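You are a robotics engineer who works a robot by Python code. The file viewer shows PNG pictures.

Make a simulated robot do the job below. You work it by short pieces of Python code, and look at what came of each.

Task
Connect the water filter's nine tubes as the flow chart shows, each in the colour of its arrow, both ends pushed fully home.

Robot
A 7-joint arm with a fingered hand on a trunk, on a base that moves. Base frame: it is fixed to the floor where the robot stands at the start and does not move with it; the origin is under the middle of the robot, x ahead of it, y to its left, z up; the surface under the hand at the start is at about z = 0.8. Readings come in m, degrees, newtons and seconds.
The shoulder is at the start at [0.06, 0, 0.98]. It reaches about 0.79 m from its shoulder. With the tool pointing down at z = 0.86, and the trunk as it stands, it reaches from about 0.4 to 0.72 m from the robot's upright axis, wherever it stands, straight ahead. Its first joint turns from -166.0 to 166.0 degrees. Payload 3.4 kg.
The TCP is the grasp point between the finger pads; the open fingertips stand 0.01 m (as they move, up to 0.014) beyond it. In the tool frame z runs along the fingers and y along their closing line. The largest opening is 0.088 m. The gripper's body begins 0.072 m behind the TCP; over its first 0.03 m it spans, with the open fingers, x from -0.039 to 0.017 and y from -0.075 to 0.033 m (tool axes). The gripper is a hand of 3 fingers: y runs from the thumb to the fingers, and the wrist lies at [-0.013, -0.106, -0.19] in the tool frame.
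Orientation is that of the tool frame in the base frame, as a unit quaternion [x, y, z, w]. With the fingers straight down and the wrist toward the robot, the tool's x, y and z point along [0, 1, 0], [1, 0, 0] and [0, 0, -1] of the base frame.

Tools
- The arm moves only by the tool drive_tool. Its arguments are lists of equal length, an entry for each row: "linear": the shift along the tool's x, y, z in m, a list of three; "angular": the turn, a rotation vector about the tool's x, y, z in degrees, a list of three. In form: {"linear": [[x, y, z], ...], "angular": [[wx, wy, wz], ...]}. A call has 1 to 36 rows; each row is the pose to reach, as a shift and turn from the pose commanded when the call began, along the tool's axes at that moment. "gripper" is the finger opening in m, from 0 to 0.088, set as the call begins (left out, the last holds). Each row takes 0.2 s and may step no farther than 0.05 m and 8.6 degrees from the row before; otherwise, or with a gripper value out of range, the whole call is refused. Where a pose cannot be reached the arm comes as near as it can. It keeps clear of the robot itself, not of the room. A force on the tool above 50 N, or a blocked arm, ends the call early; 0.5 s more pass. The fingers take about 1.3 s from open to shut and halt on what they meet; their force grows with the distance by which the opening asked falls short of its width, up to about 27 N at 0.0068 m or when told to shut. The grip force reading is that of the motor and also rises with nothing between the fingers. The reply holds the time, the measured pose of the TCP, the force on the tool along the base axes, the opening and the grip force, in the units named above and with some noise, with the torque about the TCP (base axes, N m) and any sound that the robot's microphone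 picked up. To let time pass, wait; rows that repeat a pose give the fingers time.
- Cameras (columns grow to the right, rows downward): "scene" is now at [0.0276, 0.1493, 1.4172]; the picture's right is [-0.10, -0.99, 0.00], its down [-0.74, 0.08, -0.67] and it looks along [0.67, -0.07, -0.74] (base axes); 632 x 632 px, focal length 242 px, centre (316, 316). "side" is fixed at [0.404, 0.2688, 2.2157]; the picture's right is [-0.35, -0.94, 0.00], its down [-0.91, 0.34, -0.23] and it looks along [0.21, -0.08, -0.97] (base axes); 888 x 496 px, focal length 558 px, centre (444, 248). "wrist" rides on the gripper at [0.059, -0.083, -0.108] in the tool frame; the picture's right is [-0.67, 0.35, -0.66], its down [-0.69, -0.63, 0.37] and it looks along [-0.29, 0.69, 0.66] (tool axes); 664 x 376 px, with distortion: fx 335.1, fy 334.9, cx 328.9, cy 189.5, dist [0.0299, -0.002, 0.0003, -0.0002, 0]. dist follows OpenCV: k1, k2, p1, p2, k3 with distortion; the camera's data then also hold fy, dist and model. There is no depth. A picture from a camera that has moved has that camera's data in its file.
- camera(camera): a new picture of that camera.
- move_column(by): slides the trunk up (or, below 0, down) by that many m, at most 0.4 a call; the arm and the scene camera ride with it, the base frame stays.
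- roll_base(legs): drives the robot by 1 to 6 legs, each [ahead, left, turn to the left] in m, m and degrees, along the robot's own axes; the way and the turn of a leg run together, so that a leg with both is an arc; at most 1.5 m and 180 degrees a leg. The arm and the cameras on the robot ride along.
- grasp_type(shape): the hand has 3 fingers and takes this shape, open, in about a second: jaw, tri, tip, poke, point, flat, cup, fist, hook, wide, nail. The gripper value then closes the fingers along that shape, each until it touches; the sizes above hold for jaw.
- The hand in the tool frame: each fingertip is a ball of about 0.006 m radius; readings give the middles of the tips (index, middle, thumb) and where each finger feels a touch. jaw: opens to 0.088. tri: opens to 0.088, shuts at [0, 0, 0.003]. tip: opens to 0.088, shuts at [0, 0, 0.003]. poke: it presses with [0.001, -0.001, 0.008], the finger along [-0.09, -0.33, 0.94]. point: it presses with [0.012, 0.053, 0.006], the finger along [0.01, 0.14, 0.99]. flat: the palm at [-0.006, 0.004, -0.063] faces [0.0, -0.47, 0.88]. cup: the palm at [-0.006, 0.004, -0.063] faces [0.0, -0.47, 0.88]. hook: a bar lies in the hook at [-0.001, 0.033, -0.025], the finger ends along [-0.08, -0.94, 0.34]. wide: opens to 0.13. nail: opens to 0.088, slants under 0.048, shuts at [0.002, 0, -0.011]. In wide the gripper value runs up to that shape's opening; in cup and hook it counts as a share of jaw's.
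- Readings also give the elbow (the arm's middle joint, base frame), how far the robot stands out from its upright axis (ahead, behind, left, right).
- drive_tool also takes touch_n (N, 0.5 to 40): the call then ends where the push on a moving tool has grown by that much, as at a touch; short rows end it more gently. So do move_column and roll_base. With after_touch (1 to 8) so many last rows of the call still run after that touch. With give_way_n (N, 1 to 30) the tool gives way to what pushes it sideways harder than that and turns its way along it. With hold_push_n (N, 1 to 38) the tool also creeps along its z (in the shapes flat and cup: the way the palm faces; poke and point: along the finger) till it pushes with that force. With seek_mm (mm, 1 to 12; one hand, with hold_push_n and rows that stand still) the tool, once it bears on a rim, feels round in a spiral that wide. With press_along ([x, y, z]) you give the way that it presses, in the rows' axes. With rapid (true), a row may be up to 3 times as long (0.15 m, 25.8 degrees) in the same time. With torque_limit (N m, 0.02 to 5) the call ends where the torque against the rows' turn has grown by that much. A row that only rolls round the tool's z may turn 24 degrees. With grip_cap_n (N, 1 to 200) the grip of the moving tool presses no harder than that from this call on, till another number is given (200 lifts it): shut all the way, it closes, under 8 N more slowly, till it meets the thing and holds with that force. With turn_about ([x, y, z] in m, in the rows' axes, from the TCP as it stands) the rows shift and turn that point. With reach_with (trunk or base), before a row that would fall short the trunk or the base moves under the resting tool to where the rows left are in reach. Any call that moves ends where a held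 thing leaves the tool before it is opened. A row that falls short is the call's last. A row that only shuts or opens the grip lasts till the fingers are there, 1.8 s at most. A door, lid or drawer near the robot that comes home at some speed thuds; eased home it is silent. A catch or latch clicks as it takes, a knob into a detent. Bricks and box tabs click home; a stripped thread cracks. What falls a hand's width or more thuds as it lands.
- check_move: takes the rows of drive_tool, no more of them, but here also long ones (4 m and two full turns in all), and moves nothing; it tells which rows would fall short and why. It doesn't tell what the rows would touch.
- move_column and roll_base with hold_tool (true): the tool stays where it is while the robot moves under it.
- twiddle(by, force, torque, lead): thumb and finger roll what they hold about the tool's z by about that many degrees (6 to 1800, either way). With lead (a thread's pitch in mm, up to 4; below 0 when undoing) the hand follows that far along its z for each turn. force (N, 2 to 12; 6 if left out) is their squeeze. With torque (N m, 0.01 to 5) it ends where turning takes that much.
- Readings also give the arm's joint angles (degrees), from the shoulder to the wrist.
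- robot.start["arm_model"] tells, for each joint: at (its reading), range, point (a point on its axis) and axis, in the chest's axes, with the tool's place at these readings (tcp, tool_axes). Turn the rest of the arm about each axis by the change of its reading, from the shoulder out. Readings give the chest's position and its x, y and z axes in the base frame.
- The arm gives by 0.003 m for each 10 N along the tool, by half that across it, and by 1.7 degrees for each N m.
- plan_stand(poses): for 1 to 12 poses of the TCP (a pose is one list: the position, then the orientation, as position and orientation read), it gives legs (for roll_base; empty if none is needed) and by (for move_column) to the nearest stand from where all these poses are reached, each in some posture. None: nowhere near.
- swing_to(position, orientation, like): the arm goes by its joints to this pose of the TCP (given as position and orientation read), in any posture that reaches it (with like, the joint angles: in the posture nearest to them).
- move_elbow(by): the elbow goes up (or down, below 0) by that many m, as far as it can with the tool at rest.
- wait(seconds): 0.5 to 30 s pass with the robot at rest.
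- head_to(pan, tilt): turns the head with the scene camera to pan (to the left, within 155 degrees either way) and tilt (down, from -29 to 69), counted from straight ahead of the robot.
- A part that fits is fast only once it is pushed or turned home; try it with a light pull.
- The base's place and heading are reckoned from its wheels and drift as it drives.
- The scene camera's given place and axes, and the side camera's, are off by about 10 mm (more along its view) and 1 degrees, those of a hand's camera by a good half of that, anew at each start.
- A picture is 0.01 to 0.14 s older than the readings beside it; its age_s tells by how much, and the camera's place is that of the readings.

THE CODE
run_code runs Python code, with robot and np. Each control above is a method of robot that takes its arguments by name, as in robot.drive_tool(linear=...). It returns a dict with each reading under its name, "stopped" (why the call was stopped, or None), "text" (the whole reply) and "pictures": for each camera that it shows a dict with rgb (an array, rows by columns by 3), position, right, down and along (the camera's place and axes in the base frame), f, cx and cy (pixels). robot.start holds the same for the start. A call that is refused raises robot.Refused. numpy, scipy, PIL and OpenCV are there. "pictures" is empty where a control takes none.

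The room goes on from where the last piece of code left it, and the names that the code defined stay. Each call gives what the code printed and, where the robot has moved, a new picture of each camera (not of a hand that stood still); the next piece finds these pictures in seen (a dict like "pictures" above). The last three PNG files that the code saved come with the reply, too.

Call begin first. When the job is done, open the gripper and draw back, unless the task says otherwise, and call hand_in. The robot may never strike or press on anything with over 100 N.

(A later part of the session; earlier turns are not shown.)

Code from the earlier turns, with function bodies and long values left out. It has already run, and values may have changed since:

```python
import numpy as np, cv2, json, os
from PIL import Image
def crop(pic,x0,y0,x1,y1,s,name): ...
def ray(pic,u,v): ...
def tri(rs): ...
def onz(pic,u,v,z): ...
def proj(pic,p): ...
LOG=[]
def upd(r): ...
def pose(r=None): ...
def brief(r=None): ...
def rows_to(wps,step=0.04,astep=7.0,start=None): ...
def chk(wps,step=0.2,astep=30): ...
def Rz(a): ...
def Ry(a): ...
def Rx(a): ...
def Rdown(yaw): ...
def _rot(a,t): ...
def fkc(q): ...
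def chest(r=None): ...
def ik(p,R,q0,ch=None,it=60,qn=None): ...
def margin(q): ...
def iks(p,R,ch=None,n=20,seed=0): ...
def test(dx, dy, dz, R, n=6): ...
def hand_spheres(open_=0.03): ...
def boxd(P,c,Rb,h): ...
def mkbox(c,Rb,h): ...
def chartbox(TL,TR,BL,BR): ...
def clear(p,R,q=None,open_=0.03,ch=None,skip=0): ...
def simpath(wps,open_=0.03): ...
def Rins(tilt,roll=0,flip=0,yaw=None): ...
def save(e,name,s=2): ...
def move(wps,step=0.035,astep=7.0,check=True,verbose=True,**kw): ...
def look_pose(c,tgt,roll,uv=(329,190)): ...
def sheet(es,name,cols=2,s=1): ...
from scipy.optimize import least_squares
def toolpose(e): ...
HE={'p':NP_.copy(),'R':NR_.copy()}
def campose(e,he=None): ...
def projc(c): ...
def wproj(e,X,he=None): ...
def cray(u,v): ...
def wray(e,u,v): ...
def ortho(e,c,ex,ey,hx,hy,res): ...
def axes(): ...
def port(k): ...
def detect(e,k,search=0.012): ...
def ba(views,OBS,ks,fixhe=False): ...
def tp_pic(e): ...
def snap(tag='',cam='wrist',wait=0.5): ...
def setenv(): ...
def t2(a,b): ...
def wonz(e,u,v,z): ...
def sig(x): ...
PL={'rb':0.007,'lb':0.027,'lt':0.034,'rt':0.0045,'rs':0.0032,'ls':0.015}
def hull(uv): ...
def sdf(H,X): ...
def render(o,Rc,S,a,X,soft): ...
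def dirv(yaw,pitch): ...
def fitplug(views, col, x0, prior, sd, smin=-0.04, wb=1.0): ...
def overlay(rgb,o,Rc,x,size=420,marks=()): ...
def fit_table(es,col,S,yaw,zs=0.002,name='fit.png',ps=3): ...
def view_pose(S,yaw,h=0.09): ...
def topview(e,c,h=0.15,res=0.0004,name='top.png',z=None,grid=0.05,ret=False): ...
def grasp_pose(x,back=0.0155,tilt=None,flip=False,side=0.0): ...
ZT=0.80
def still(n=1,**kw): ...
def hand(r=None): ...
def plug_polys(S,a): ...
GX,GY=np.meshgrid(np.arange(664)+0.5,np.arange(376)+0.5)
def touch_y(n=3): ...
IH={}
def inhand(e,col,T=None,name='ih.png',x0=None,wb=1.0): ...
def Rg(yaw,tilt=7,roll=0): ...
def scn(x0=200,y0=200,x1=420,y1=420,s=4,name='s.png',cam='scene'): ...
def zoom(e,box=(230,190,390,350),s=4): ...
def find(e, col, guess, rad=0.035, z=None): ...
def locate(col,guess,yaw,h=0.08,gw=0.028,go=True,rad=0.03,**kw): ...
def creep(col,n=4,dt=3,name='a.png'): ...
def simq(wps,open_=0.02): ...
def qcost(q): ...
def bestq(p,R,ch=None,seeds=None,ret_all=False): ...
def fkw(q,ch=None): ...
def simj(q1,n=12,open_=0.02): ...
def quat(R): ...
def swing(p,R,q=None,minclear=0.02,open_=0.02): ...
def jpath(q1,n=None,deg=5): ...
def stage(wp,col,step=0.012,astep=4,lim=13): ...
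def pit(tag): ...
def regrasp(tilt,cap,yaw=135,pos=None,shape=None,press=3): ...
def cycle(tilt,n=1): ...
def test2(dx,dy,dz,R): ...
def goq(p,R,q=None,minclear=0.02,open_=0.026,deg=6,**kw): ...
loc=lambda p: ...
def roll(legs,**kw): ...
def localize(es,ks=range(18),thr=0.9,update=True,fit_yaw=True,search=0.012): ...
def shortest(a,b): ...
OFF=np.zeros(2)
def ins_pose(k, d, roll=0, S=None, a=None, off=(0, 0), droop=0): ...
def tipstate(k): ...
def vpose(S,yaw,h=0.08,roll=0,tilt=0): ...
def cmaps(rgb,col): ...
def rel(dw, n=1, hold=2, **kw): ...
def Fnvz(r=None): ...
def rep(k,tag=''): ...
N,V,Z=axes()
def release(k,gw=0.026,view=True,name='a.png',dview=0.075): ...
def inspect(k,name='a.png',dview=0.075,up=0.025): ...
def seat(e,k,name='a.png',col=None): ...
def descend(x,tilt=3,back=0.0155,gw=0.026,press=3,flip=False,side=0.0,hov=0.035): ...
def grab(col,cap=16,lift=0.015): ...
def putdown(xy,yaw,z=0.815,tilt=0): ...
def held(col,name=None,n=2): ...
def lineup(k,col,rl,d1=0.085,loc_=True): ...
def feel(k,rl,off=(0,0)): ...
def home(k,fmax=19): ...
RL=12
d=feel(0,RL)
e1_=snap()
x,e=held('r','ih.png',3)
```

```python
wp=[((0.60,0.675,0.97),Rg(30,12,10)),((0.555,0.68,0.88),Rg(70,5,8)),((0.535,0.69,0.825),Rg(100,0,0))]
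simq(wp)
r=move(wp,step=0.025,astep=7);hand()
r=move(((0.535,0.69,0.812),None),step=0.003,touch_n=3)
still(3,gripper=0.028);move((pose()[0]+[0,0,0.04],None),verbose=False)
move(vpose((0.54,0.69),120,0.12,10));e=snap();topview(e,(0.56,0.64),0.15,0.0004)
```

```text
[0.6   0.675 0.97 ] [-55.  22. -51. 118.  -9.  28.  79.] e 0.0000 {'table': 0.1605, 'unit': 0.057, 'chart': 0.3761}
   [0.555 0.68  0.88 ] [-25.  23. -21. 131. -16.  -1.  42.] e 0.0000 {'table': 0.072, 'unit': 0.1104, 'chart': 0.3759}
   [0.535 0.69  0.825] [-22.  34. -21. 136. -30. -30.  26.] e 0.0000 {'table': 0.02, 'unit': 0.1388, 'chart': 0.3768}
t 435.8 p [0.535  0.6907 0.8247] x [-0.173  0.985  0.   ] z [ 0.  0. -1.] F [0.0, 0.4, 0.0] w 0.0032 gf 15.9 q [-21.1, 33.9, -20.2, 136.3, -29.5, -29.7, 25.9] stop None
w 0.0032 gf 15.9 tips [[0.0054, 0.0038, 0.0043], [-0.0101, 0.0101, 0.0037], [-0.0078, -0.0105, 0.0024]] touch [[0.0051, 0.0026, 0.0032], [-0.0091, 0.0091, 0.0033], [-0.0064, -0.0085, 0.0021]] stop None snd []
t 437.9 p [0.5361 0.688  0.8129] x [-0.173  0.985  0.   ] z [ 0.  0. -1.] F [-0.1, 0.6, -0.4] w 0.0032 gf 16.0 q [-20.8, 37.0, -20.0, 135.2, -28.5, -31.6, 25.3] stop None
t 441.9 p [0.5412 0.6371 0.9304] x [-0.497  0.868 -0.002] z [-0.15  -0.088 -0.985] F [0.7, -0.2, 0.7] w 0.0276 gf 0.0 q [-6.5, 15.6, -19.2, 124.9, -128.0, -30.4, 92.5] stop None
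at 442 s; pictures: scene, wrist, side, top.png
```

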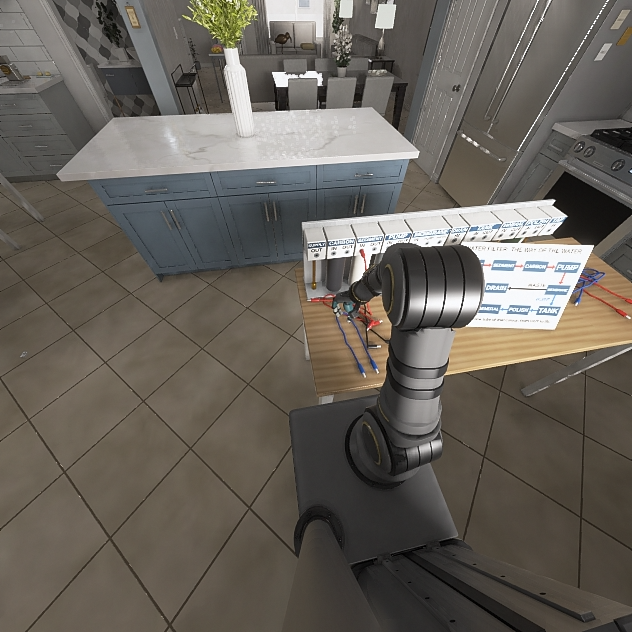

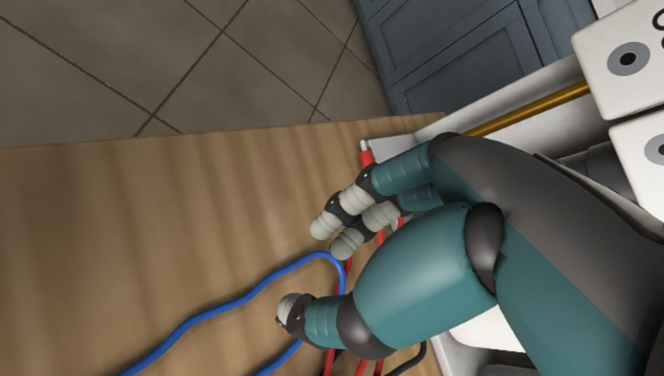

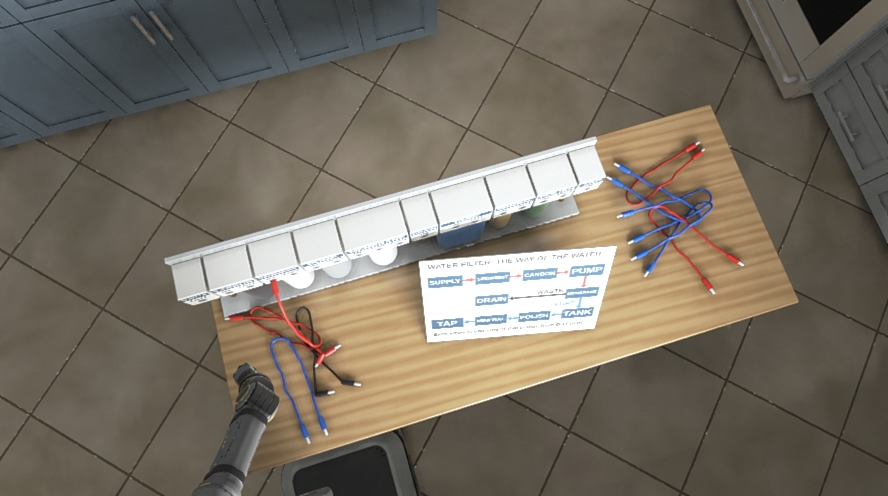

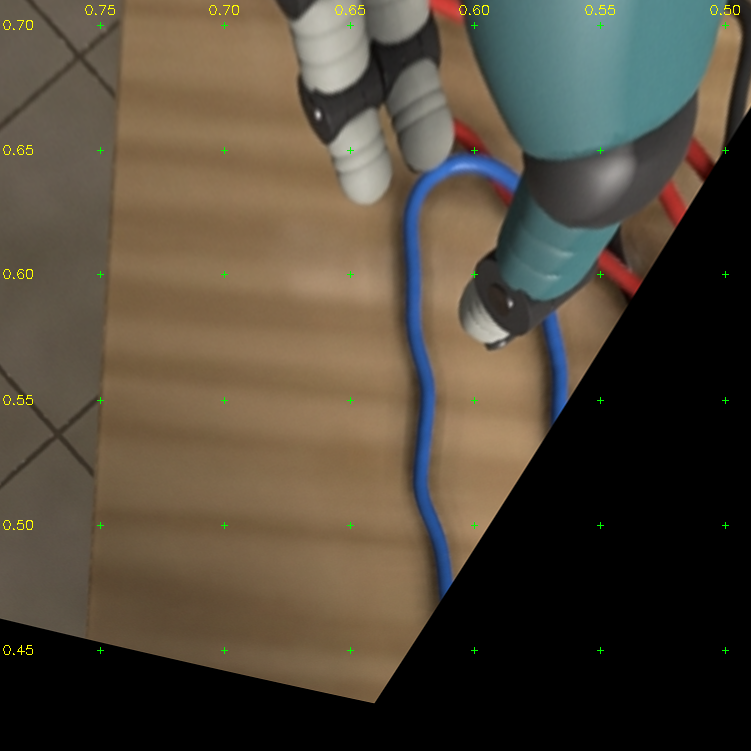

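```python
try: swing(np.array([0.60,0.66,0.95]),Rg(70,0,10),q=ik((0.60,0.66,0.95),Rg(70,0,10),[10,20,20,110,-10,40,30])[0])
except robot.Refused as ex:
    print(ex);goq((0.60,0.66,0.95),Rg(70,0,10),[10,20,20,110,-10,40,30])
move(((0.645,0.63,0.90),Rg(70,0,0)));e=snap();topview(e,(0.69,0.65),0.11,0.0003)
scn(200,280,400,460,5,'d.png','side');
```

```text
t 444.6 p [0.5992 0.6593 0.9496] x [ 0.345  0.939 -0.002] z [-0.164  0.058 -0.985] F [0.2, 0.0, -0.8] w 0.0276 gf 0.0 q [5.8, 17.8, 9.5, 116.4, -31.1, 23.4, 45.9] stop None
t 445.9 p [0.6458 0.6301 0.9016] x [0.339 0.941 0.007] z [-0.     0.007 -1.   ] F [-0.3, -0.5, -0.1] w 0.0276 gf 0.1 q [-16.1, 30.6, -18.3, 113.7, -52.2, 3.0, 71.3] stop None
at 446 s; pictures: scene, wrist, side, top.png, d.png
```

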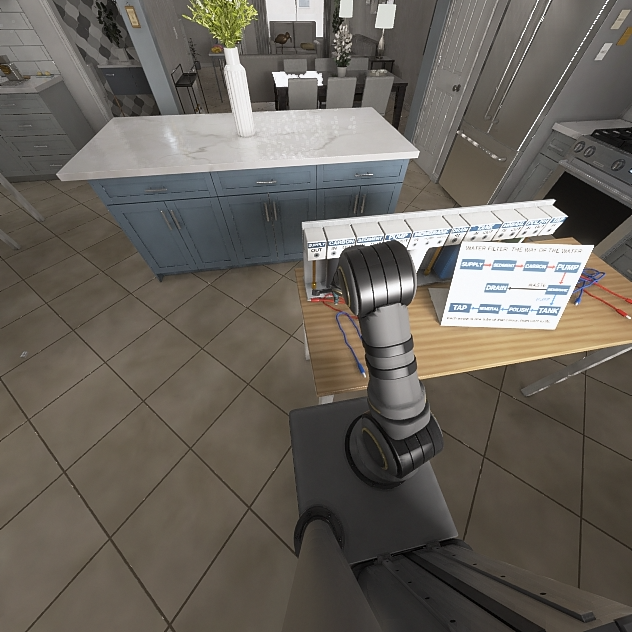

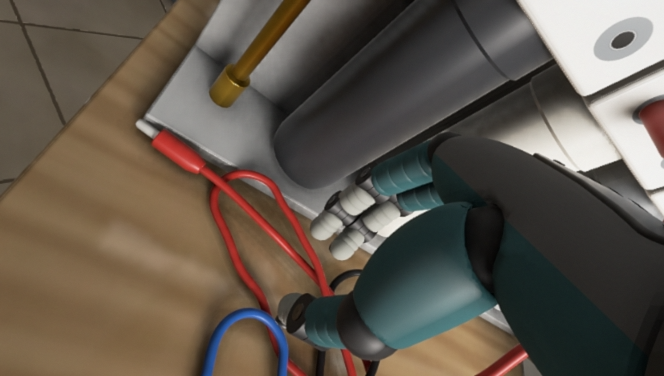

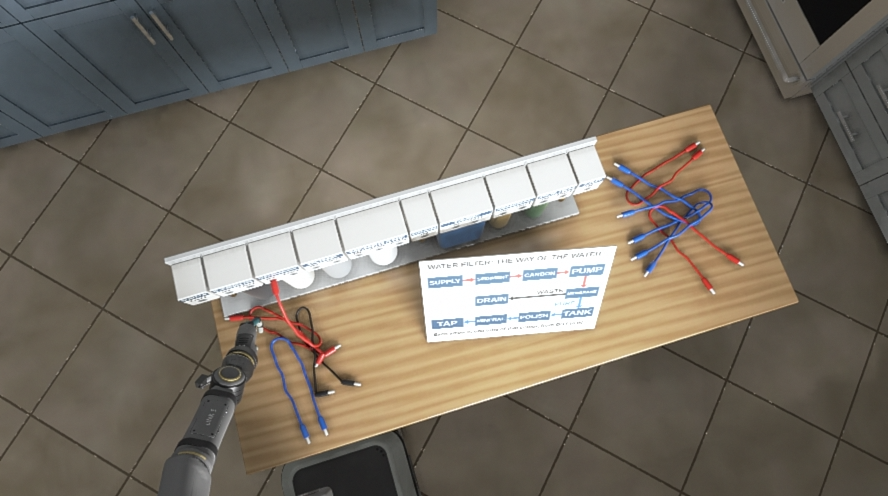

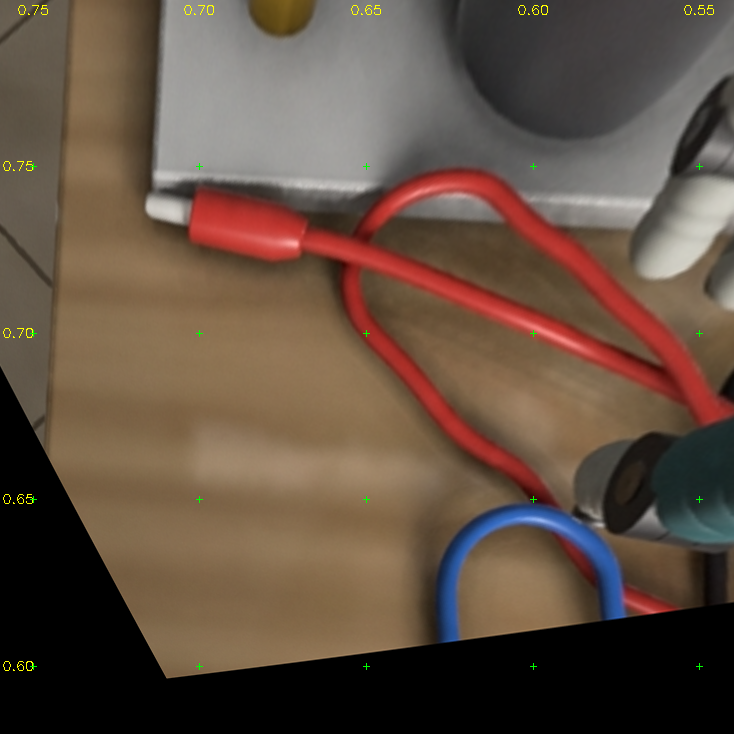

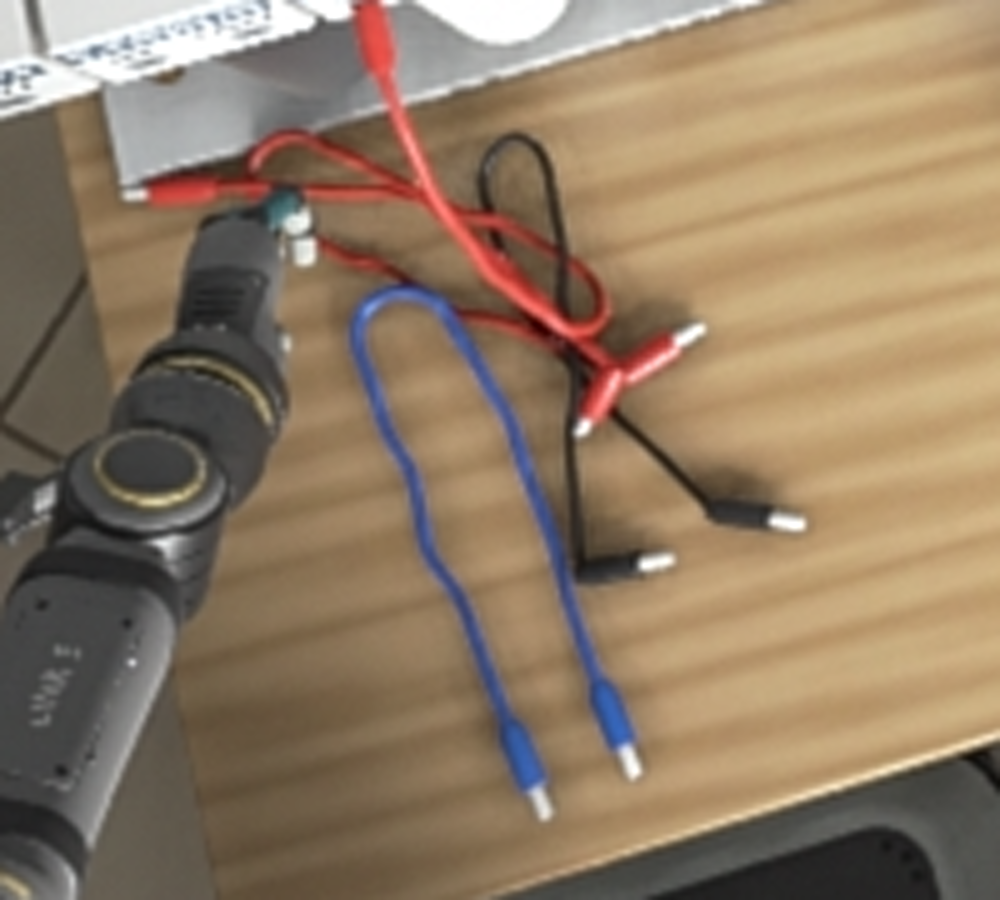

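```python
from scipy.ndimage import map_coordinates
def edge_model(S,a,o,dims):
    rb,rs,ls,ch,rf=dims
    v=o-S;b=v-a*(v@a);dist=np.linalg.norm(b);b/=dist;c=np.cross(a,b)   # b toward camera
    pts=[];nrm=[];tag=[]
    def add(p,n,t): pts.append(p);nrm.append(n);tag.append(t)
    for sg in(1,-1):
        for r,ss,t in((rb,np.linspace(-0.0075 if sg*c[1]<0 else -0.0055,-0.0015,5),0),(rs,np.linspace(0.003,ls-0.003,8),1)):
            k=r/dist;n=b*k+sg*c*np.sqrt(1-k*k)
            for s in ss: add(S+a*s+n*r,n,t)
    front=(v@a)>0
    for ph in np.radians([-62,-52,-42,42,52,62]):       # rim silhouette beside the stem
        n=(-b if front else b)*np.cos(ph)+c*np.sin(ph);add(S+n*rf,a,2)
    vt=(o-S-a*ls)@a>0
    for ph in np.radians([-40,-15,15,40]):
        n=(-b if vt else b)*np.cos(ph)+c*np.sin(ph);add(S+a*ls+n*(rs-ch),a,3)
    for ph in np.radians([-50,-25,0,25,50]):            # stem's foot
        n=b*np.cos(ph)+c*np.sin(ph);add(S+n*(rs if front else rf),-a if front else a,4)
    return np.array(pts),np.array(nrm),np.array(tag)
def edge_meas(img,uv,nn,rng=2.5):
    t=np.arange(-rng-1,rng+1.01,0.125);out=[];w=[]
    tt=np.c_[-nn[:,1],nn[:,0]]
    P=uv[:,None,None,:]+t[None,:,None,None]*nn[:,None,None,:]+np.array([-0.7,0,0.7])[None,None,:,None]*tt[:,None,None,:]-0.5
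    prof=np.stack([map_coordinates(img[...,k],[P[...,1],P[...,0]],order=3,prefilter=False).mean(2) for k in range(3)],-1)
    g=np.linalg.norm(prof[:,8:]-prof[:,:-8],axis=2);tc=t[4:-4]
    i=np.argmax(g*np.exp(-tc**2/(2*(rng*0.9)**2)),1)
    for j,k in enumerate(i):
        m=np.abs(tc-tc[k])<=1.0;ww=np.maximum(g[j,m]-0.6*g[j,k],0);out.append((ww*tc[m]).sum()/max(ww.sum(),1e-9));w.append(g[j,k])
    return np.array(out),np.array(w)
DIM=np.array([0.007,0.0032,0.0155,0.0011,0.0068])
def edge_obs(rgb,o,Rc,x,dims,rng):
    S,a=x[:3],dirv(*x[3:]);pts,nrm,tag=edge_model(S,a,o,dims)
    uv=projc((pts-o)@Rc);nn=projc((pts+nrm*1e-4-o)@Rc)-uv;nn/=np.linalg.norm(nn,axis=1)[:,None]
    d,w=edge_meas(rgb.astype('f4'),uv,nn,rng);return uv+nn*d[:,None],nn,np.clip(w/25,0.1,1),tag
def edge_res(o,Rc,x,dims,ob):
    pts,_,_=edge_model(x[:3],dirv(*x[3:]),o,dims);return ((projc((pts-o)@Rc)-ob[0])*ob[1]).sum(1)*ob[2]
def edge_fit(rgb,o,Rc,x,pri,dims=None):
    dims=DIM if dims is None else dims;x=np.array(x,float);sc=np.array([1e-3]*3+[1,1.])
    for rng in(2.5,1.8,1.5):
        ob=edge_obs(rgb,o,Rc,x,dims,rng)
        s=least_squares(lambda y:np.r_[edge_res(o,Rc,y*sc,dims,ob)/0.2,pri(y*sc)],x/sc,loss='cauchy',f_scale=1.5);x=s.x*sc
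    return x,ob,edge_res(o,Rc,x,dims,ob)
HS=[e for e in LOG if e['tag'] in('held','creep') and e['r'].get('touch') and all(a is not None for a in e['r']['touch'])]
print(len(HS))
import io,contextlib
def ymid(T): return ((T[0,1]*0.6+T[1,1]*0.4)+T[2,1])/2
FIT=[]
for e in HS:
    t=e['r']['time']
    if not(t in(93.9,96.3,124.5,132.5,191.5,197.0,234.9,243.6,263.5,271.1) or t>300): continue
    T=np.array(e['r']['touch'])
    with contextlib.redirect_stdout(io.StringIO()): x0=inhand(e,'r',T,name=None)
    y0=ymid(T);pri=lambda x:[(x[1]-np.tan(np.radians(x[3]))*x[0]-y0)/0.0004,x[3]/10]
    x,ob,r=edge_fit(e['pic']['rgb'],HE['p'],HE['R'],x0,pri);FIT.append((e,x,y0))
    tip=lambda x:(x[:3]+dirv(*x[3:])*0.0155)*1000
    print(t,'old',tip(x0).round(1),x0[3:].round(1),'new',tip(x).round(1),x[3:].round(1),'res',[round(float(r[ob[3]==k].mean()),2) for k in range(5)],'ty %.1f'%np.degrees((T[0,1]-T[1,1])/(T[0,0]-T[1,0])))
```

```text
65
93.9 old [31.8 -2.1  9.2] [0.5 8.6] new [29.4  2.7 16.7] [1.1 9.5] res [0.02, 0.21, 0.08, -0.24, -0.04] ty 1.4
96.3 old [32.8 -2.1  7.9] [1.1 6.4] new [30.3  3.4 16.1] [ 5.7 12.2] res [0.15, 0.1, 0.16, -0.17, -0.11] ty 7.7
124.5 old [29.5 -1.8  4.2] [-0.1  2.2] new [28.3  0.6  7.6] [-0.4  1.3] res [0.02, -0.21, -0.0, 0.19, 0.12] ty 4.0
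132.5 old [29.3 -2.   4.1] [-0.3  2.5] new [28.3 -0.2  6.8] [-1.2  0.8] res [0.08, -0.15, -0.0, 0.09, 0.07] ty 0.0
191.5 old [30.6  0.7  1.1] [ 0.2 -7. ] new [29.4  3.4  4.7] [ 0.4 -7.3] res [-0.09, -0.02, 0.04, 0.08, 0.06] ty 1.3
197.0 old [31.   0.   0.5] [ 0.2 -7.1] new [29.5  3.2  4.8] [ 0.8 -7.5] res [-0.09, -0.02, 0.06, 0.08, 0.06] ty 2.5
234.9 old [31.1 -0.9  4.6] [0.  1.7] new [30.2  1.   7.4] [0.2 1.3] res [-0.08, -0.13, -0.06, 0.43, 0.1] ty 4.1
243.6 old [31.6 -0.9  3. ] [ 0.  -2.2] new [30.5  1.4  6.4] [ 0.2 -2.1] res [-0.09, -0.09, -0.03, 0.21, 0.1] ty 2.2
263.5 old [33.1 -0.7  4.8] [0.4 3.5] new [31.9  2.2  8.9] [1.3 3.5] res [-0.1, -0.07, -0.09, 0.52, 0.07] ty -5.5
271.1 old [33.1 -1.2  5.4] [-0.3  3.4] new [32.3  0.5  7.9] [-1.2  1.9] res [-0.07, -0.13, -0.06, 0.24, 0.11] ty -2.3
306.5 old [30.6  0.1  3.6] [0.9 5.8] new [29.8  1.5  5.2] [0.2 0.4] res [0.06, -0.07, -0.0, 0.05, 0.19] ty 0.9
312.9 old [30.1 -0.4  2.2] [0.8 2.1] new [29.4  1.4  4.8] [0.9 0.9] res [0.14, -0.16, 0.0, 0.02, 0.07] ty 1.2
314.8 old [29.5 -0.1  3.2] [1.  1.5] new [29.4  0.4  3.8] [0.7 0.9] res [0.14, -0.16, -0.67, 0.12, 0.11] ty 0.4
363.9 old [26.7 -0.2 -5.5] [ -0.3 -17.9] new [25.4  1.5 -2.9] [ -1.6 -19.8] res [0.21, -0.08, 0.11, 0.01, 0.03] ty -1.3
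380.4 old [23.6 -0.9 -7.3] [  0.  -21.4] new [22.1  1.7 -3.7] [ -0.3 -22. ] res [0.1, -0.11, -0.01, 0.02, 0.07] ty 0.4
382.6 old [23.5 -1.  -7.5] [  0.  -21.6] new [22.2  1.4 -4.3] [ -0.5 -22.5] res [0.01, -0.12, 0.09, 0.07, 0.28] ty 1.2
384.9 old [23.2 -0.7 -7.4] [  0.2 -21.9] new [22.2  1.1 -5.1] [ -0.4 -23.5] res [-0.0, -0.1, 0.09, 0.07, 0.13] ty 0.8
400.8 old [30.  -2.2  9.1] [-0.9  9.5] new [30.  -2.7  8.8] [-4.4  5.3] res [-0.02, -0.07, -0.01, 0.95, 0.06] ty -2.6
403.7 old [29.8 -1.1  9.6] [-0.7  8.2] new [30.2 -2.2  8.2] [-3.6  4.9] res [0.01, -0.11, -0.02, 1.05, 0.06] ty 0.0
406.7 old [29.8 -1.3  9.2] [-0.6  8.8] new [31.8 -5.   3.8] [-4.3  4.5] res [-0.38, -0.11, 0.15, 0.67, 0.11] ty -5.1
409.8 old [29.8 -1.5  8.3] [0.1 7. ] new [29.5 -1.4  9. ] [-4.2  3.9] res [0.04, 0.04, -0.0, -0.01, -0.0] ty -4.0
415.4 old [29.7 -1.2  8.9] [-0.4  8.4] new [29.9 -2.1  7.8] [-4.6  3. ] res [0.21, -0.14, -0.06, 0.02, 0.0] ty -3.2
418.7 old [30.  -1.7  8.1] [-0.6  8.2] new [30.  -2.4  7.4] [-4.4  3.9] res [0.07, -0.13, -0.03, 0.05, 0.04] ty -6.7
432.1 old [14.8 -1.5 -3.7] [ -0.1 -38. ] new [15.2 -2.  -4.7] [  2.9 -35.3] res [0.15, -0.21, -0.38, -0.06, 0.05] ty -24.1
at 446 s; pictures: none, as the robot has not moved
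```

```python
use=[f for f in FIT if f[0]['r']['time'] not in(432.1,406.7,314.8,96.3)]
xs=[f[1].copy() for f in use];dims=DIM.copy();sc=np.array([1e-3]*3+[1,1.])
for it in range(2):
    obs=[edge_obs(f[0]['pic']['rgb'],HE['p'],HE['R'],x,dims,1.6) for f,x in zip(use,xs)]
    def F(v):
        d=v[:5]*1e-3;r=[]
        for i,(f,ob) in enumerate(zip(use,obs)):
            x=v[5+5*i:10+5*i]*sc;r+=[edge_res(HE['p'],HE['R'],x,d,ob)/0.2,[(x[1]-np.tan(np.radians(x[3]))*x[0]-f[2])/0.0004]]
        return np.concatenate(r)
    from scipy.sparse import lil_matrix
    v0=np.r_[dims*1e3,np.concatenate([x/sc for x in xs])];n=len(F(v0))//len(use);Sp=lil_matrix((n*len(use),len(v0)));Sp[:,:5]=1
    for i in range(len(use)): Sp[n*i:n*(i+1),5+5*i:10+5*i]=1
    s=least_squares(F,v0,jac_sparsity=Sp,loss='soft_l1',max_nfev=40);dims=s.x[:5]*1e-3;xs=[s.x[5+5*i:10+5*i]*sc for i in range(len(use))];print(dims*1000)
DIM=dims
for f,x in zip(use,xs):
    T=np.array(f[0]['r']['touch']);print(f[0]['r']['time'],((x[:3]+dirv(*x[3:])*0.0155)*1000).round(1),x[3:].round(1),'dy %.1f'%((x[1]-np.tan(np.radians(x[3]))*x[0]-f[2])*1000),'z0 %.1f'%((x[2]-np.tan(np.radians(x[4]))*x[0])*1000),'ty %.1f'%np.degrees((T[0,1]-T[1,1])/(T[0,0]-T[1,0])))
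```

```text
[ 6.8115  3.1519 14.9509  1.2943  6.4308]
[ 6.8146  3.1582 14.949   1.4049  6.5962]
93.9 [31.  -0.  12.6] [1.1 9.5] dy 1.7 z0 7.4 ty 1.4
124.5 [29.8 -1.9  3.9] [-0.4  1.2] dy 0.1 z0 3.3 ty 4.0
132.5 [29.8 -2.7  3.1] [-1.2  0.9] dy -0.1 z0 2.6 ty 0.0
191.5 [30.9  0.8  1.2] [ 0.7 -6.9] dy -0.2 z0 4.9 ty 1.3
197.0 [31.1  0.6  1.2] [ 1.1 -7.1] dy 0.1 z0 5.0 ty 2.5
234.9 [31.4 -1.2  4.1] [-0.4  0.4] dy -0.0 z0 3.9 ty 4.1
243.6 [32.  -1.   2.9] [ 0.2 -2.1] dy -0.2 z0 4.1 ty 2.2
263.5 [33.   0.1  5.9] [1.2 3.4] dy 0.3 z0 3.9 ty -5.5
271.1 [33.6 -1.9  4.4] [-1.5  1.4] dy 0.1 z0 3.6 ty -2.3
306.5 [30.8  0.5  3.9] [1.7 2.7] dy -0.1 z0 2.5 ty 0.9
312.9 [30.8 -0.9  1.6] [1. 1.] dy -0.8 z0 1.0 ty 1.2
363.9 [26.8 -0.2 -5.4] [ -0.5 -18.6] dy 0.2 z0 3.6 ty -1.3
380.4 [23.8 -0.3 -6.6] [  0.6 -21.2] dy 0.3 z0 2.6 ty 0.4
382.6 [23.7 -0.4 -6.9] [  0.6 -21.5] dy 0.4 z0 2.4 ty 1.2
384.9 [23.7 -0.7 -7.7] [  0.7 -22.3] dy -0.3 z0 2.0 ty 0.8
400.8 [30.9 -4.1  6.5] [-4.6  4.7] dy 0.3 z0 4.0 ty -2.6
403.7 [30.8 -3.3  6.5] [-4.1  4.1] dy -0.2 z0 4.3 ty 0.0
409.8 [30.7 -3.4  6.2] [-4.3  3.7] dy 0.3 z0 4.2 ty -4.0
415.4 [31.3 -4.3  4.5] [-4.6  3. ] dy -0.8 z0 2.9 ty -3.2
418.7 [31.5 -4.9  3.8] [-4.8  3.5] dy -0.8 z0 1.8 ty -6.7
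at 446 s; pictures: none, as the robot has not moved
```

```python
PL.update(rb=0.0068,rs=0.00316,ls=0.015)
def inhand(e,col,T=None,name=None,x0=None,quiet=False):
    y0=-0.0012 if T is None else ymid(T)
    ty=0 if T is None else np.degrees(np.arctan2(T[0,1]-T[1,1],T[0,0]-T[1,0]))
    x0=np.array([0.0155,y0,0.004,0,2]) if x0 is None else np.array(x0)
    o,Rc=HE['p'],HE['R'];rgb=e['pic']['rgb']
    a1=projc((np.array([x0[0]-0.0075,y0,0.003])-o)@Rc);a2=projc((np.array([0.03,y0,0.003])-o)@Rc);d=(a2-a1)/np.linalg.norm(a2-a1)
    mask=((GX-a1[0])*d[0]+(GY-a1[1])*d[1])>0
    ft=np.array(e['r']['fingertips'])
    for c,rad in((ft[0],0.0075),(ft[2],0.008)):
        uv=projc((c-o)@Rc);mask&=np.hypot(GX-uv[0],GY-uv[1])>rad*335/((c-o)@Rc)[2]
    xr,rms=fitplug([(rgb,o,Rc,mask)],col,x0,np.r_[0.016,y0,0.003,x0[3]*0.7+ty*0.3,3],np.array([0.02,0.0003,0.004,2,10]))
    pri=lambda x:[(x[1]-np.tan(np.radians(x[3]))*x[0]-y0)/0.00025,(x[3]-ty)/4]
    best=None
    for xi in([xr] if 'x' not in IH else [xr,x0]):
        x,ob,r=edge_fit(rgb,o,Rc,xi,pri);c=np.sum(np.log1p((r/0.3)**2))+np.sum(1-ob[2])*1.0
        if best is None or c<best[0]: best=(c,x,r,ob)
    c,x,r,ob=best;setih(x,col)
    if name: Image.fromarray(overlay(rgb,o,Rc,x,450)).save(name)
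    if not quiet: print('  ih',ihs(x),'ty %.1f'%ty,'res %.2f w %.2f'%(np.sqrt(np.mean(r**2)),ob[2].mean()))
    return x
def setih(x,col): IH.update(S=x[:3],a=dirv(*x[3:]),x=x,col=col)
def ihs(x): return 'tip %s yaw %.1f pitch %.1f z0 %.1f Sx %.1f'%(((x[:3]+dirv(*x[3:])*PL['ls'])*1000).round(1),x[3],x[4],(x[2]-np.tan(np.radians(x[4]))*x[0])*1000,x[0]*1000)
def held(col,name=None,n=1):
    es=[snap('held') for i in range(n)];Ts=[e['r']['touch'] for e in es if e['r'].get('touch') and all(a is not None for a in e['r']['touch'])]
    t=es[-1]['r'].get('touch')
    if not t or t[2] is None: print('NOT HELD',t,es[-1]['r']['width']);return None,es[-1]
    if len(Ts)<n: print('finger off',t)
    T=np.mean(Ts,0) if Ts else None
    xs=[inhand(e,col,T,name=name if e is es[-1] else None,x0=IH.get('x')) for e in es]
    x=np.mean(xs,0);setih(x,col);return x,es[-1]
x=locate('r',(0.735,0.702),83,go=False)
p,R=grasp_pose(x,0.0155,1.5,side=-0.0035)
move([(np.r_[p[:2]-[0.01,0],0.85],R),(np.r_[p[:2],0.83],R)],gripper=0.026,touch_n=4)
r=move((np.r_[p[:2],0.808],R),step=0.002,touch_n=2.5);hand();e=snap();save(e,'a.png',1.5)
```

```text
found [ 1.7261  0.7345  0.7025 78.    ]
plug [ 0.7331  0.7021  0.809  73.0318 -4.8415] rms 0.173
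t 452.5 p [0.7262 0.6892 0.8315] x [0.29  0.957 0.022] z [ 0.007  0.02  -1.   ] F [-0.7, -0.6, 0.3] w 0.0262 gf 0.2 q [-15.3, 53.0, -11.0, 88.3, -47.5, 6.9, 71.3] stop None
t 454.3 p [0.7259 0.6888 0.8221] x [0.29  0.957 0.023] z [ 0.006  0.022 -1.   ] F [0.3, -0.3, 1.8] w 0.0264 gf 0.0 q [-16.9, 54.6, -13.3, 88.2, -47.1, 5.1, 72.5] stop stopped in row 6: the force on the tool changed by as much as was asked; the commanded pose now lies on the row's line, as far along as the tool got
w 0.0264 gf 0.0 tips [[0.0046, 0.0188, 0.0031], [-0.0084, 0.0185, 0.0034], [-0.0001, -0.0202, 0.0028]] touch [[0.0078, 0.0203, 0.0091], [-0.0058, 0.0173, 0.0102], None] stop stopped in row 6: the force on the tool changed by as much as was asked; the commanded pose now lies on the row's line, as far along as the tool got snd []
at 455 s; pictures: scene, wrist, side, fit.png, a.png
```

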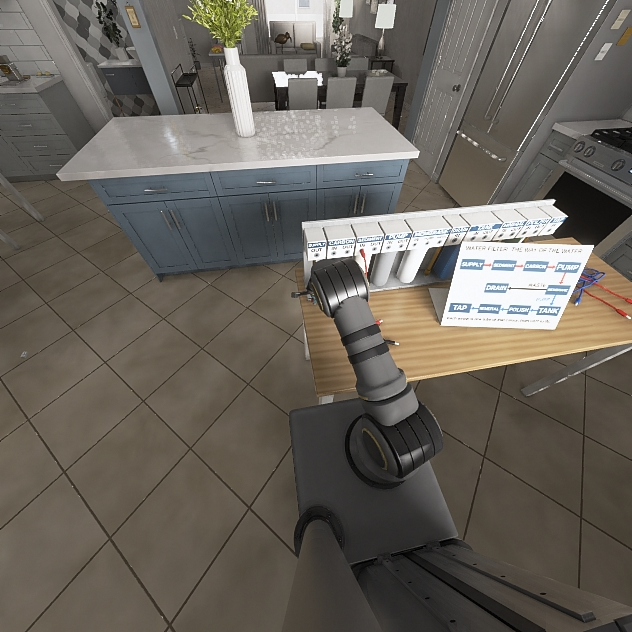

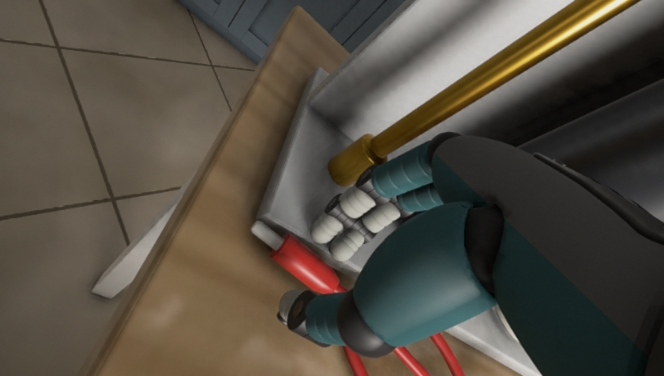

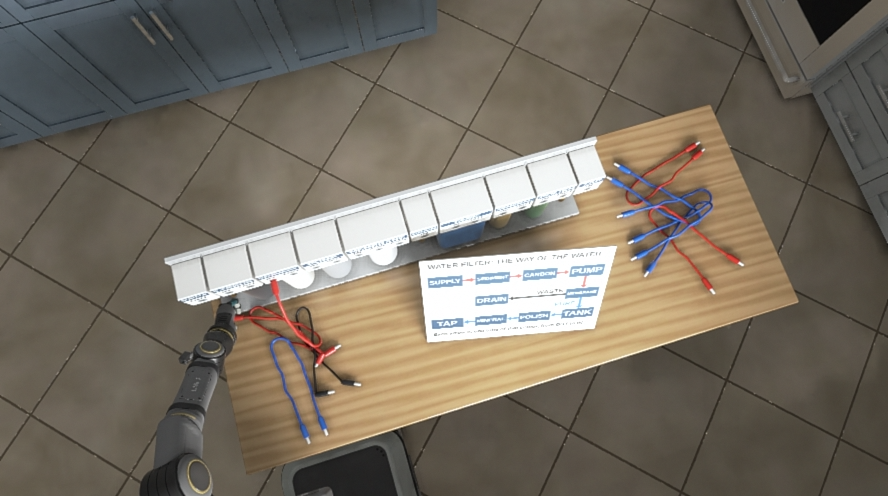

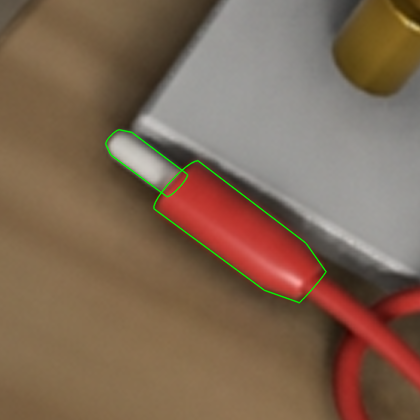

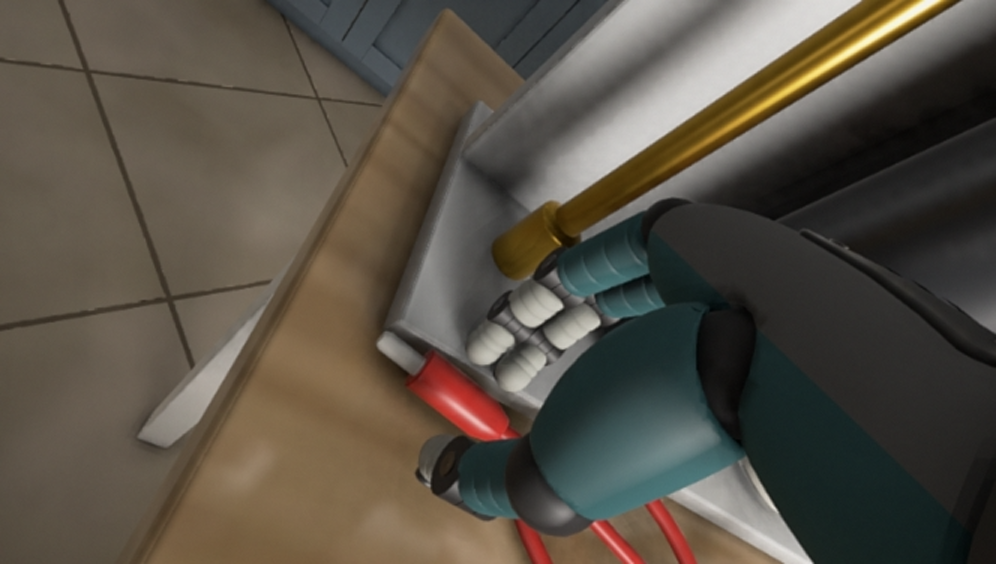

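```python
p1,R1=pose();N,V,Z=axes()
r=move([(p1-N*0.006-Z*0.0005,R),(p1-N*0.012-Z*0.004,R),(p1-N*0.022-Z*0.009,R),(p1-N*0.034-Z*0.010,R)],step=0.002,touch_n=4);hand()
e=snap();save(e,'a.png',1.5)
```

```text
t 456.8 p [0.7191 0.689  0.8213] x [0.299 0.954 0.032] z [ 0.016  0.029 -0.999] F [-0.1, -0.4, -0.3] w 0.0263 gf 0.2 q [-19.5, 54.4, -16.1, 90.1, -46.1, 3.2, 74.2] stop stopped in row 7: the force on the tool changed by as much as was asked; the commanded pose now lies on the row's line, as far along as the tool got
w 0.0263 gf 0.2 tips [[0.0051, 0.0189, 0.0034], [-0.0084, 0.0185, 0.0034], [-0.0001, -0.0202, 0.0028]] touch [[0.0086, 0.0191, 0.0096], None, None] stop stopped in row 7: the force on the tool changed by as much as was asked; the commanded pose now lies on the row's line, as far along as the tool got snd []
at 457 s; pictures: scene, wrist, side, a.png
```

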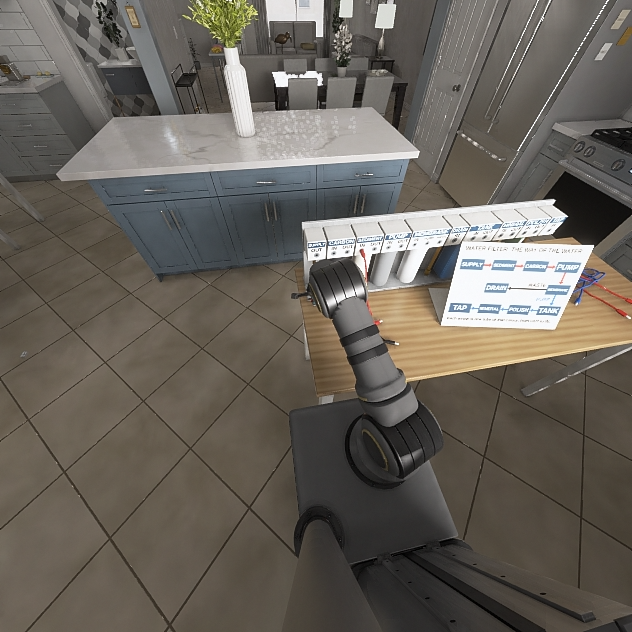

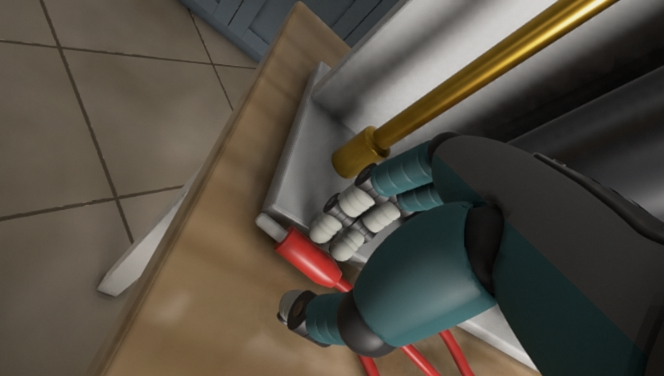

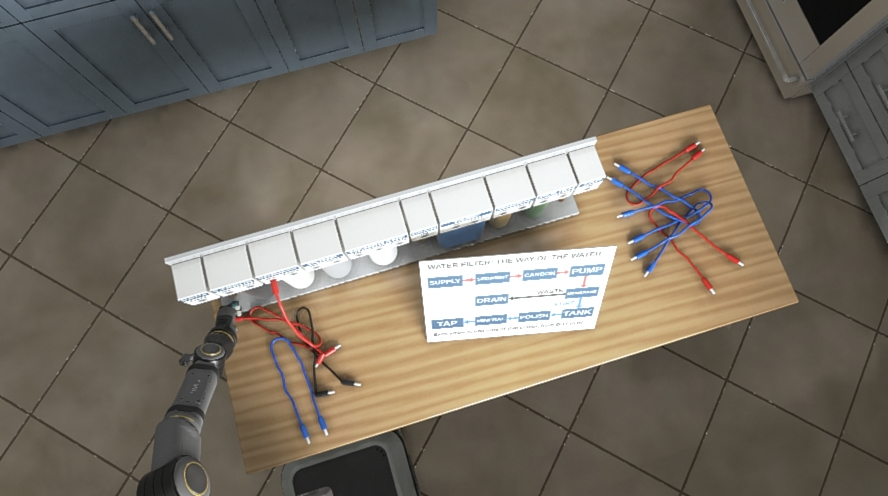

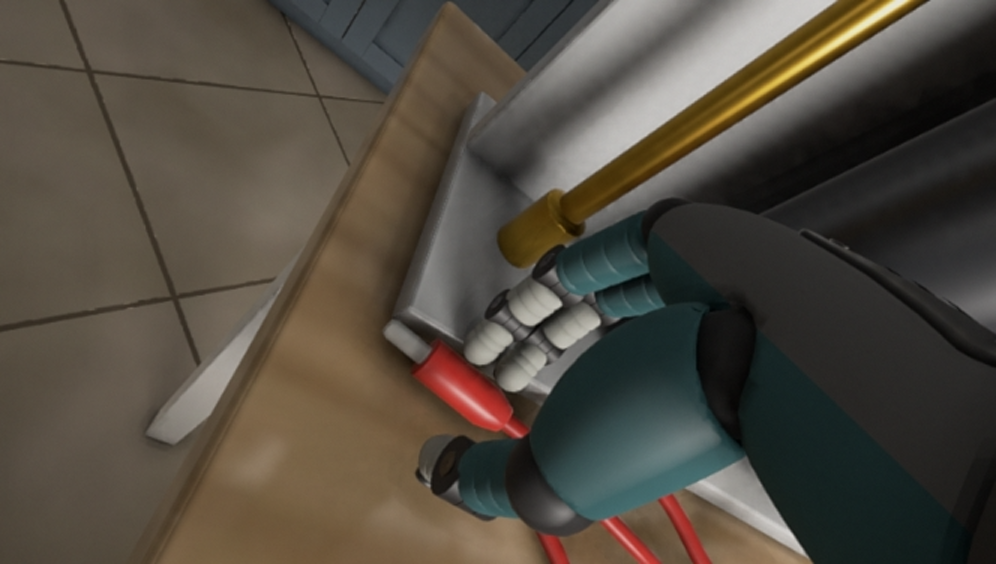

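```python
p1,R1=pose()
r=move([(p1-N*0.004-Z*0.0003,R),(p1-N*0.009-Z*0.003,R),(p1-N*0.020-Z*0.008,R),(p1-N*0.032-Z*0.0095,R)],step=0.002,touch_n=5);hand()
e=snap();save(e,'a.png',1.5)
```

```text
t 461.8 p [0.6882 0.6909 0.8134] x [0.291 0.956 0.03 ] z [ 0.006  0.029 -1.   ] F [1.1, 0.3, 0.2] w 0.0264 gf 0.2 q [-28.6, 53.9, -25.5, 98.6, -42.2, -3.9, 76.4] stop None
w 0.0264 gf 0.2 tips [[0.0051, 0.0186, 0.004], [-0.0084, 0.0185, 0.0034], [-0.0001, -0.0202, 0.0028]] touch None stop None snd []
at 463 s; pictures: scene, wrist, side, a.png
```

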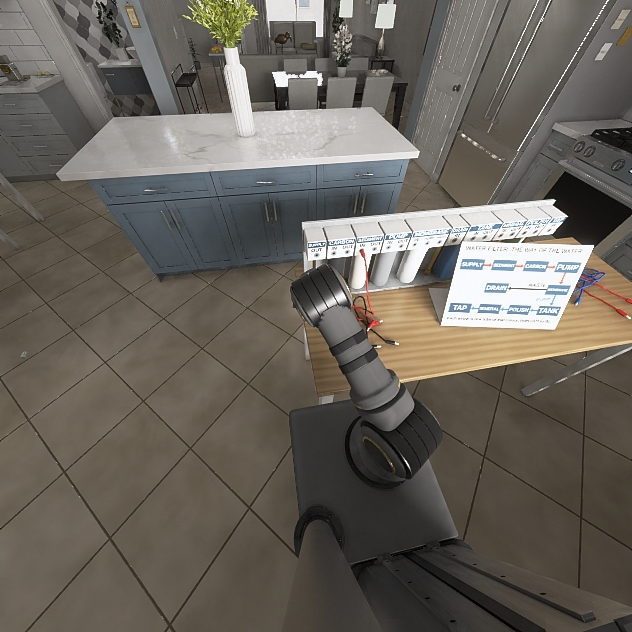

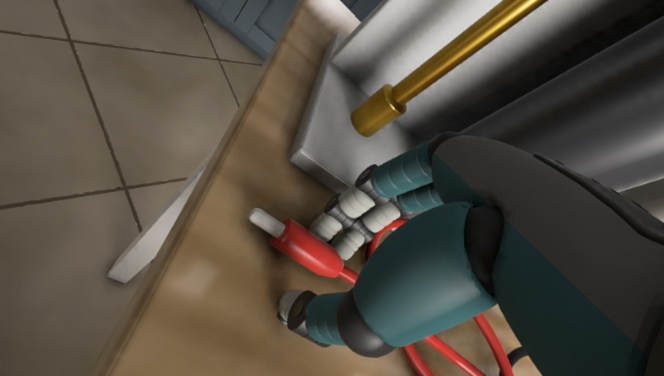

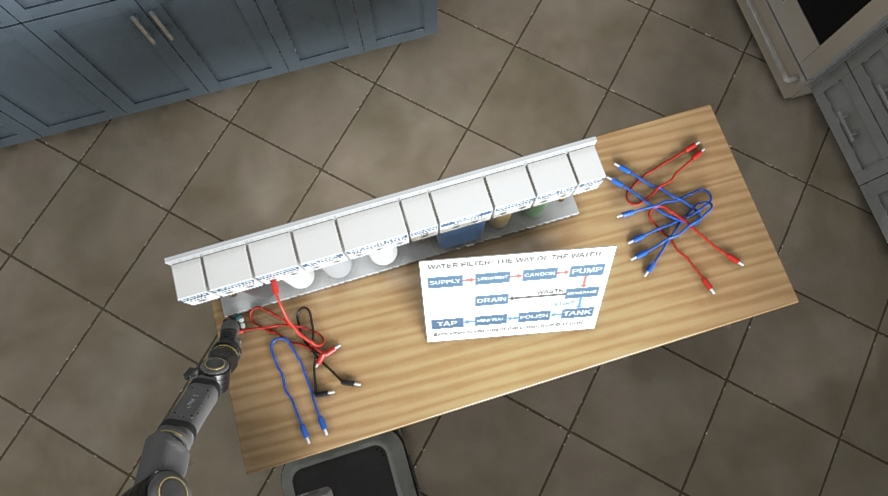

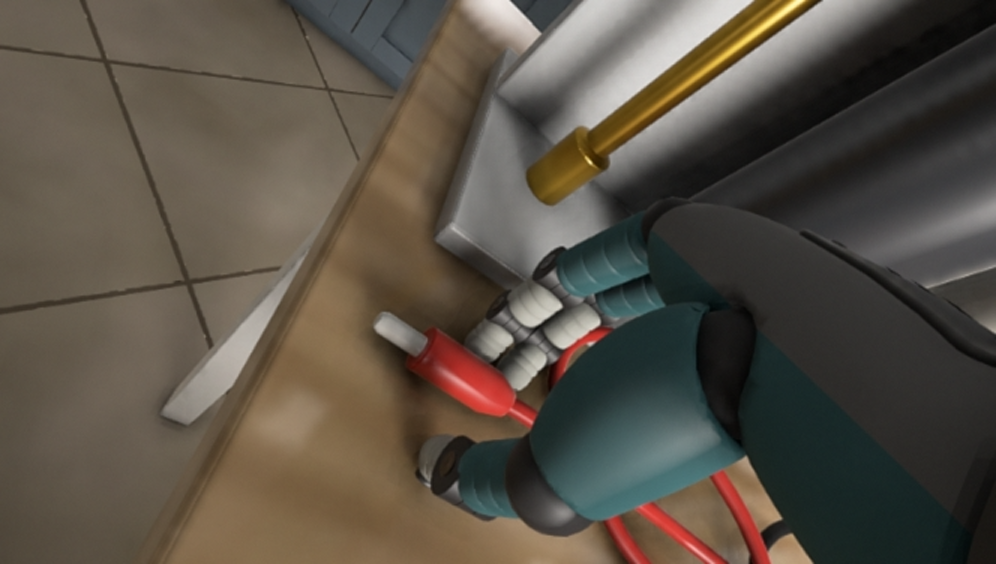

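```python
def rel_plug(x):
    p,R=pose();S=R.T@(x[:3]-p);a=R.T@dirv(*x[3:]);print('in tool: S',(S*1000).round(1),'yaw %.1f pitch %.1f'%(np.degrees(np.arctan2(a[1],a[0])),np.degrees(np.arcsin(a[2]))));return S,a
p1,R1=pose();g=p1+R1@[0.018,0.005,0.005]
x=fit_table([e],'r',g[:2],73);S,a=rel_plug(x)
```

```text
plug [ 0.6976  0.7107  0.8085 82.998   1.5804] rms 0.158
in tool: S [21.8  3.   5. ] yaw -9.9 pitch 0.1
at 463 s; pictures: fit.png
```

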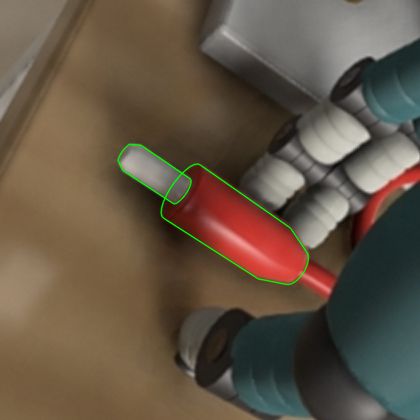

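```python
def touchdown(p,R,press=2.5,unload=0.0005):
    for i in range(2):
        r=move((np.r_[p[:2],ZT+0.002],R),step=0.0015,touch_n=press,verbose=False,check=False)
        if pose()[0][2]<ZT+0.0122: break
    z=pose()[0][2];rel([0,0,unload],1,0);return z
p,R=grasp_pose(x,0.0155,1.5,side=-0.005)
move((np.r_[p[:2],0.8125],R),step=0.003,touch_n=4);print(touchdown(p,R))
e=snap();p1,R1=pose();g=p1+R1@[0.016,0.005,0.003];x=fit_table([e],'r',g[:2],83);S,a=rel_plug(x)
if 0.0135<S[0]<0.018:
    x,e=grab('r');x,e=held('r','ih.png',2)
```

```text
t 463.5 p [0.6911 0.6954 0.8112] x [0.124 0.992 0.024] z [ 0.003  0.024 -1.   ] F [-1.1, 0.2, 0.6] w 0.0264 gf 0.1 q [-23.5, 53.1, -21.5, 98.2, -49.0, -8.5, 71.2] stop None
t 464.8 p [0.6909 0.6961 0.8103] x [0.124 0.992 0.027] z [ 0.003  0.027 -1.   ] F [0.3, -0.6, 0.7] w 0.0264 gf 0.0 q [-23.6, 53.3, -21.7, 98.2, -48.7, -8.7, 71.0] stop stopped in row 3: the force on the tool changed by as much as was asked; the commanded pose now lies on the row's line, as far along as the tool got
0.8103
plug [ 0.6982  0.7109  0.808  83.3252  0.9322] rms 0.165
in tool: S [15.3  4.9  4.1] yaw -0.5 pitch 0.6
  ih tip [30.9  0.8  4.7] yaw 3.8 pitch 1.7 z0 3.8 Sx 15.9 ty 2.2 res 0.44 w 0.90
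  ih tip [31.1  0.4  4.2] yaw 4.0 pitch 1.7 z0 3.3 Sx 16.1 ty -0.6 res 0.45 w 0.93
  ih tip [30.7 -1.3  4.1] yaw 1.7 pitch 1.5 z0 3.4 Sx 15.7 ty -0.6 res 0.43 w 0.93
at 470 s; pictures: scene, wrist, side, fit.png, ih.png
```

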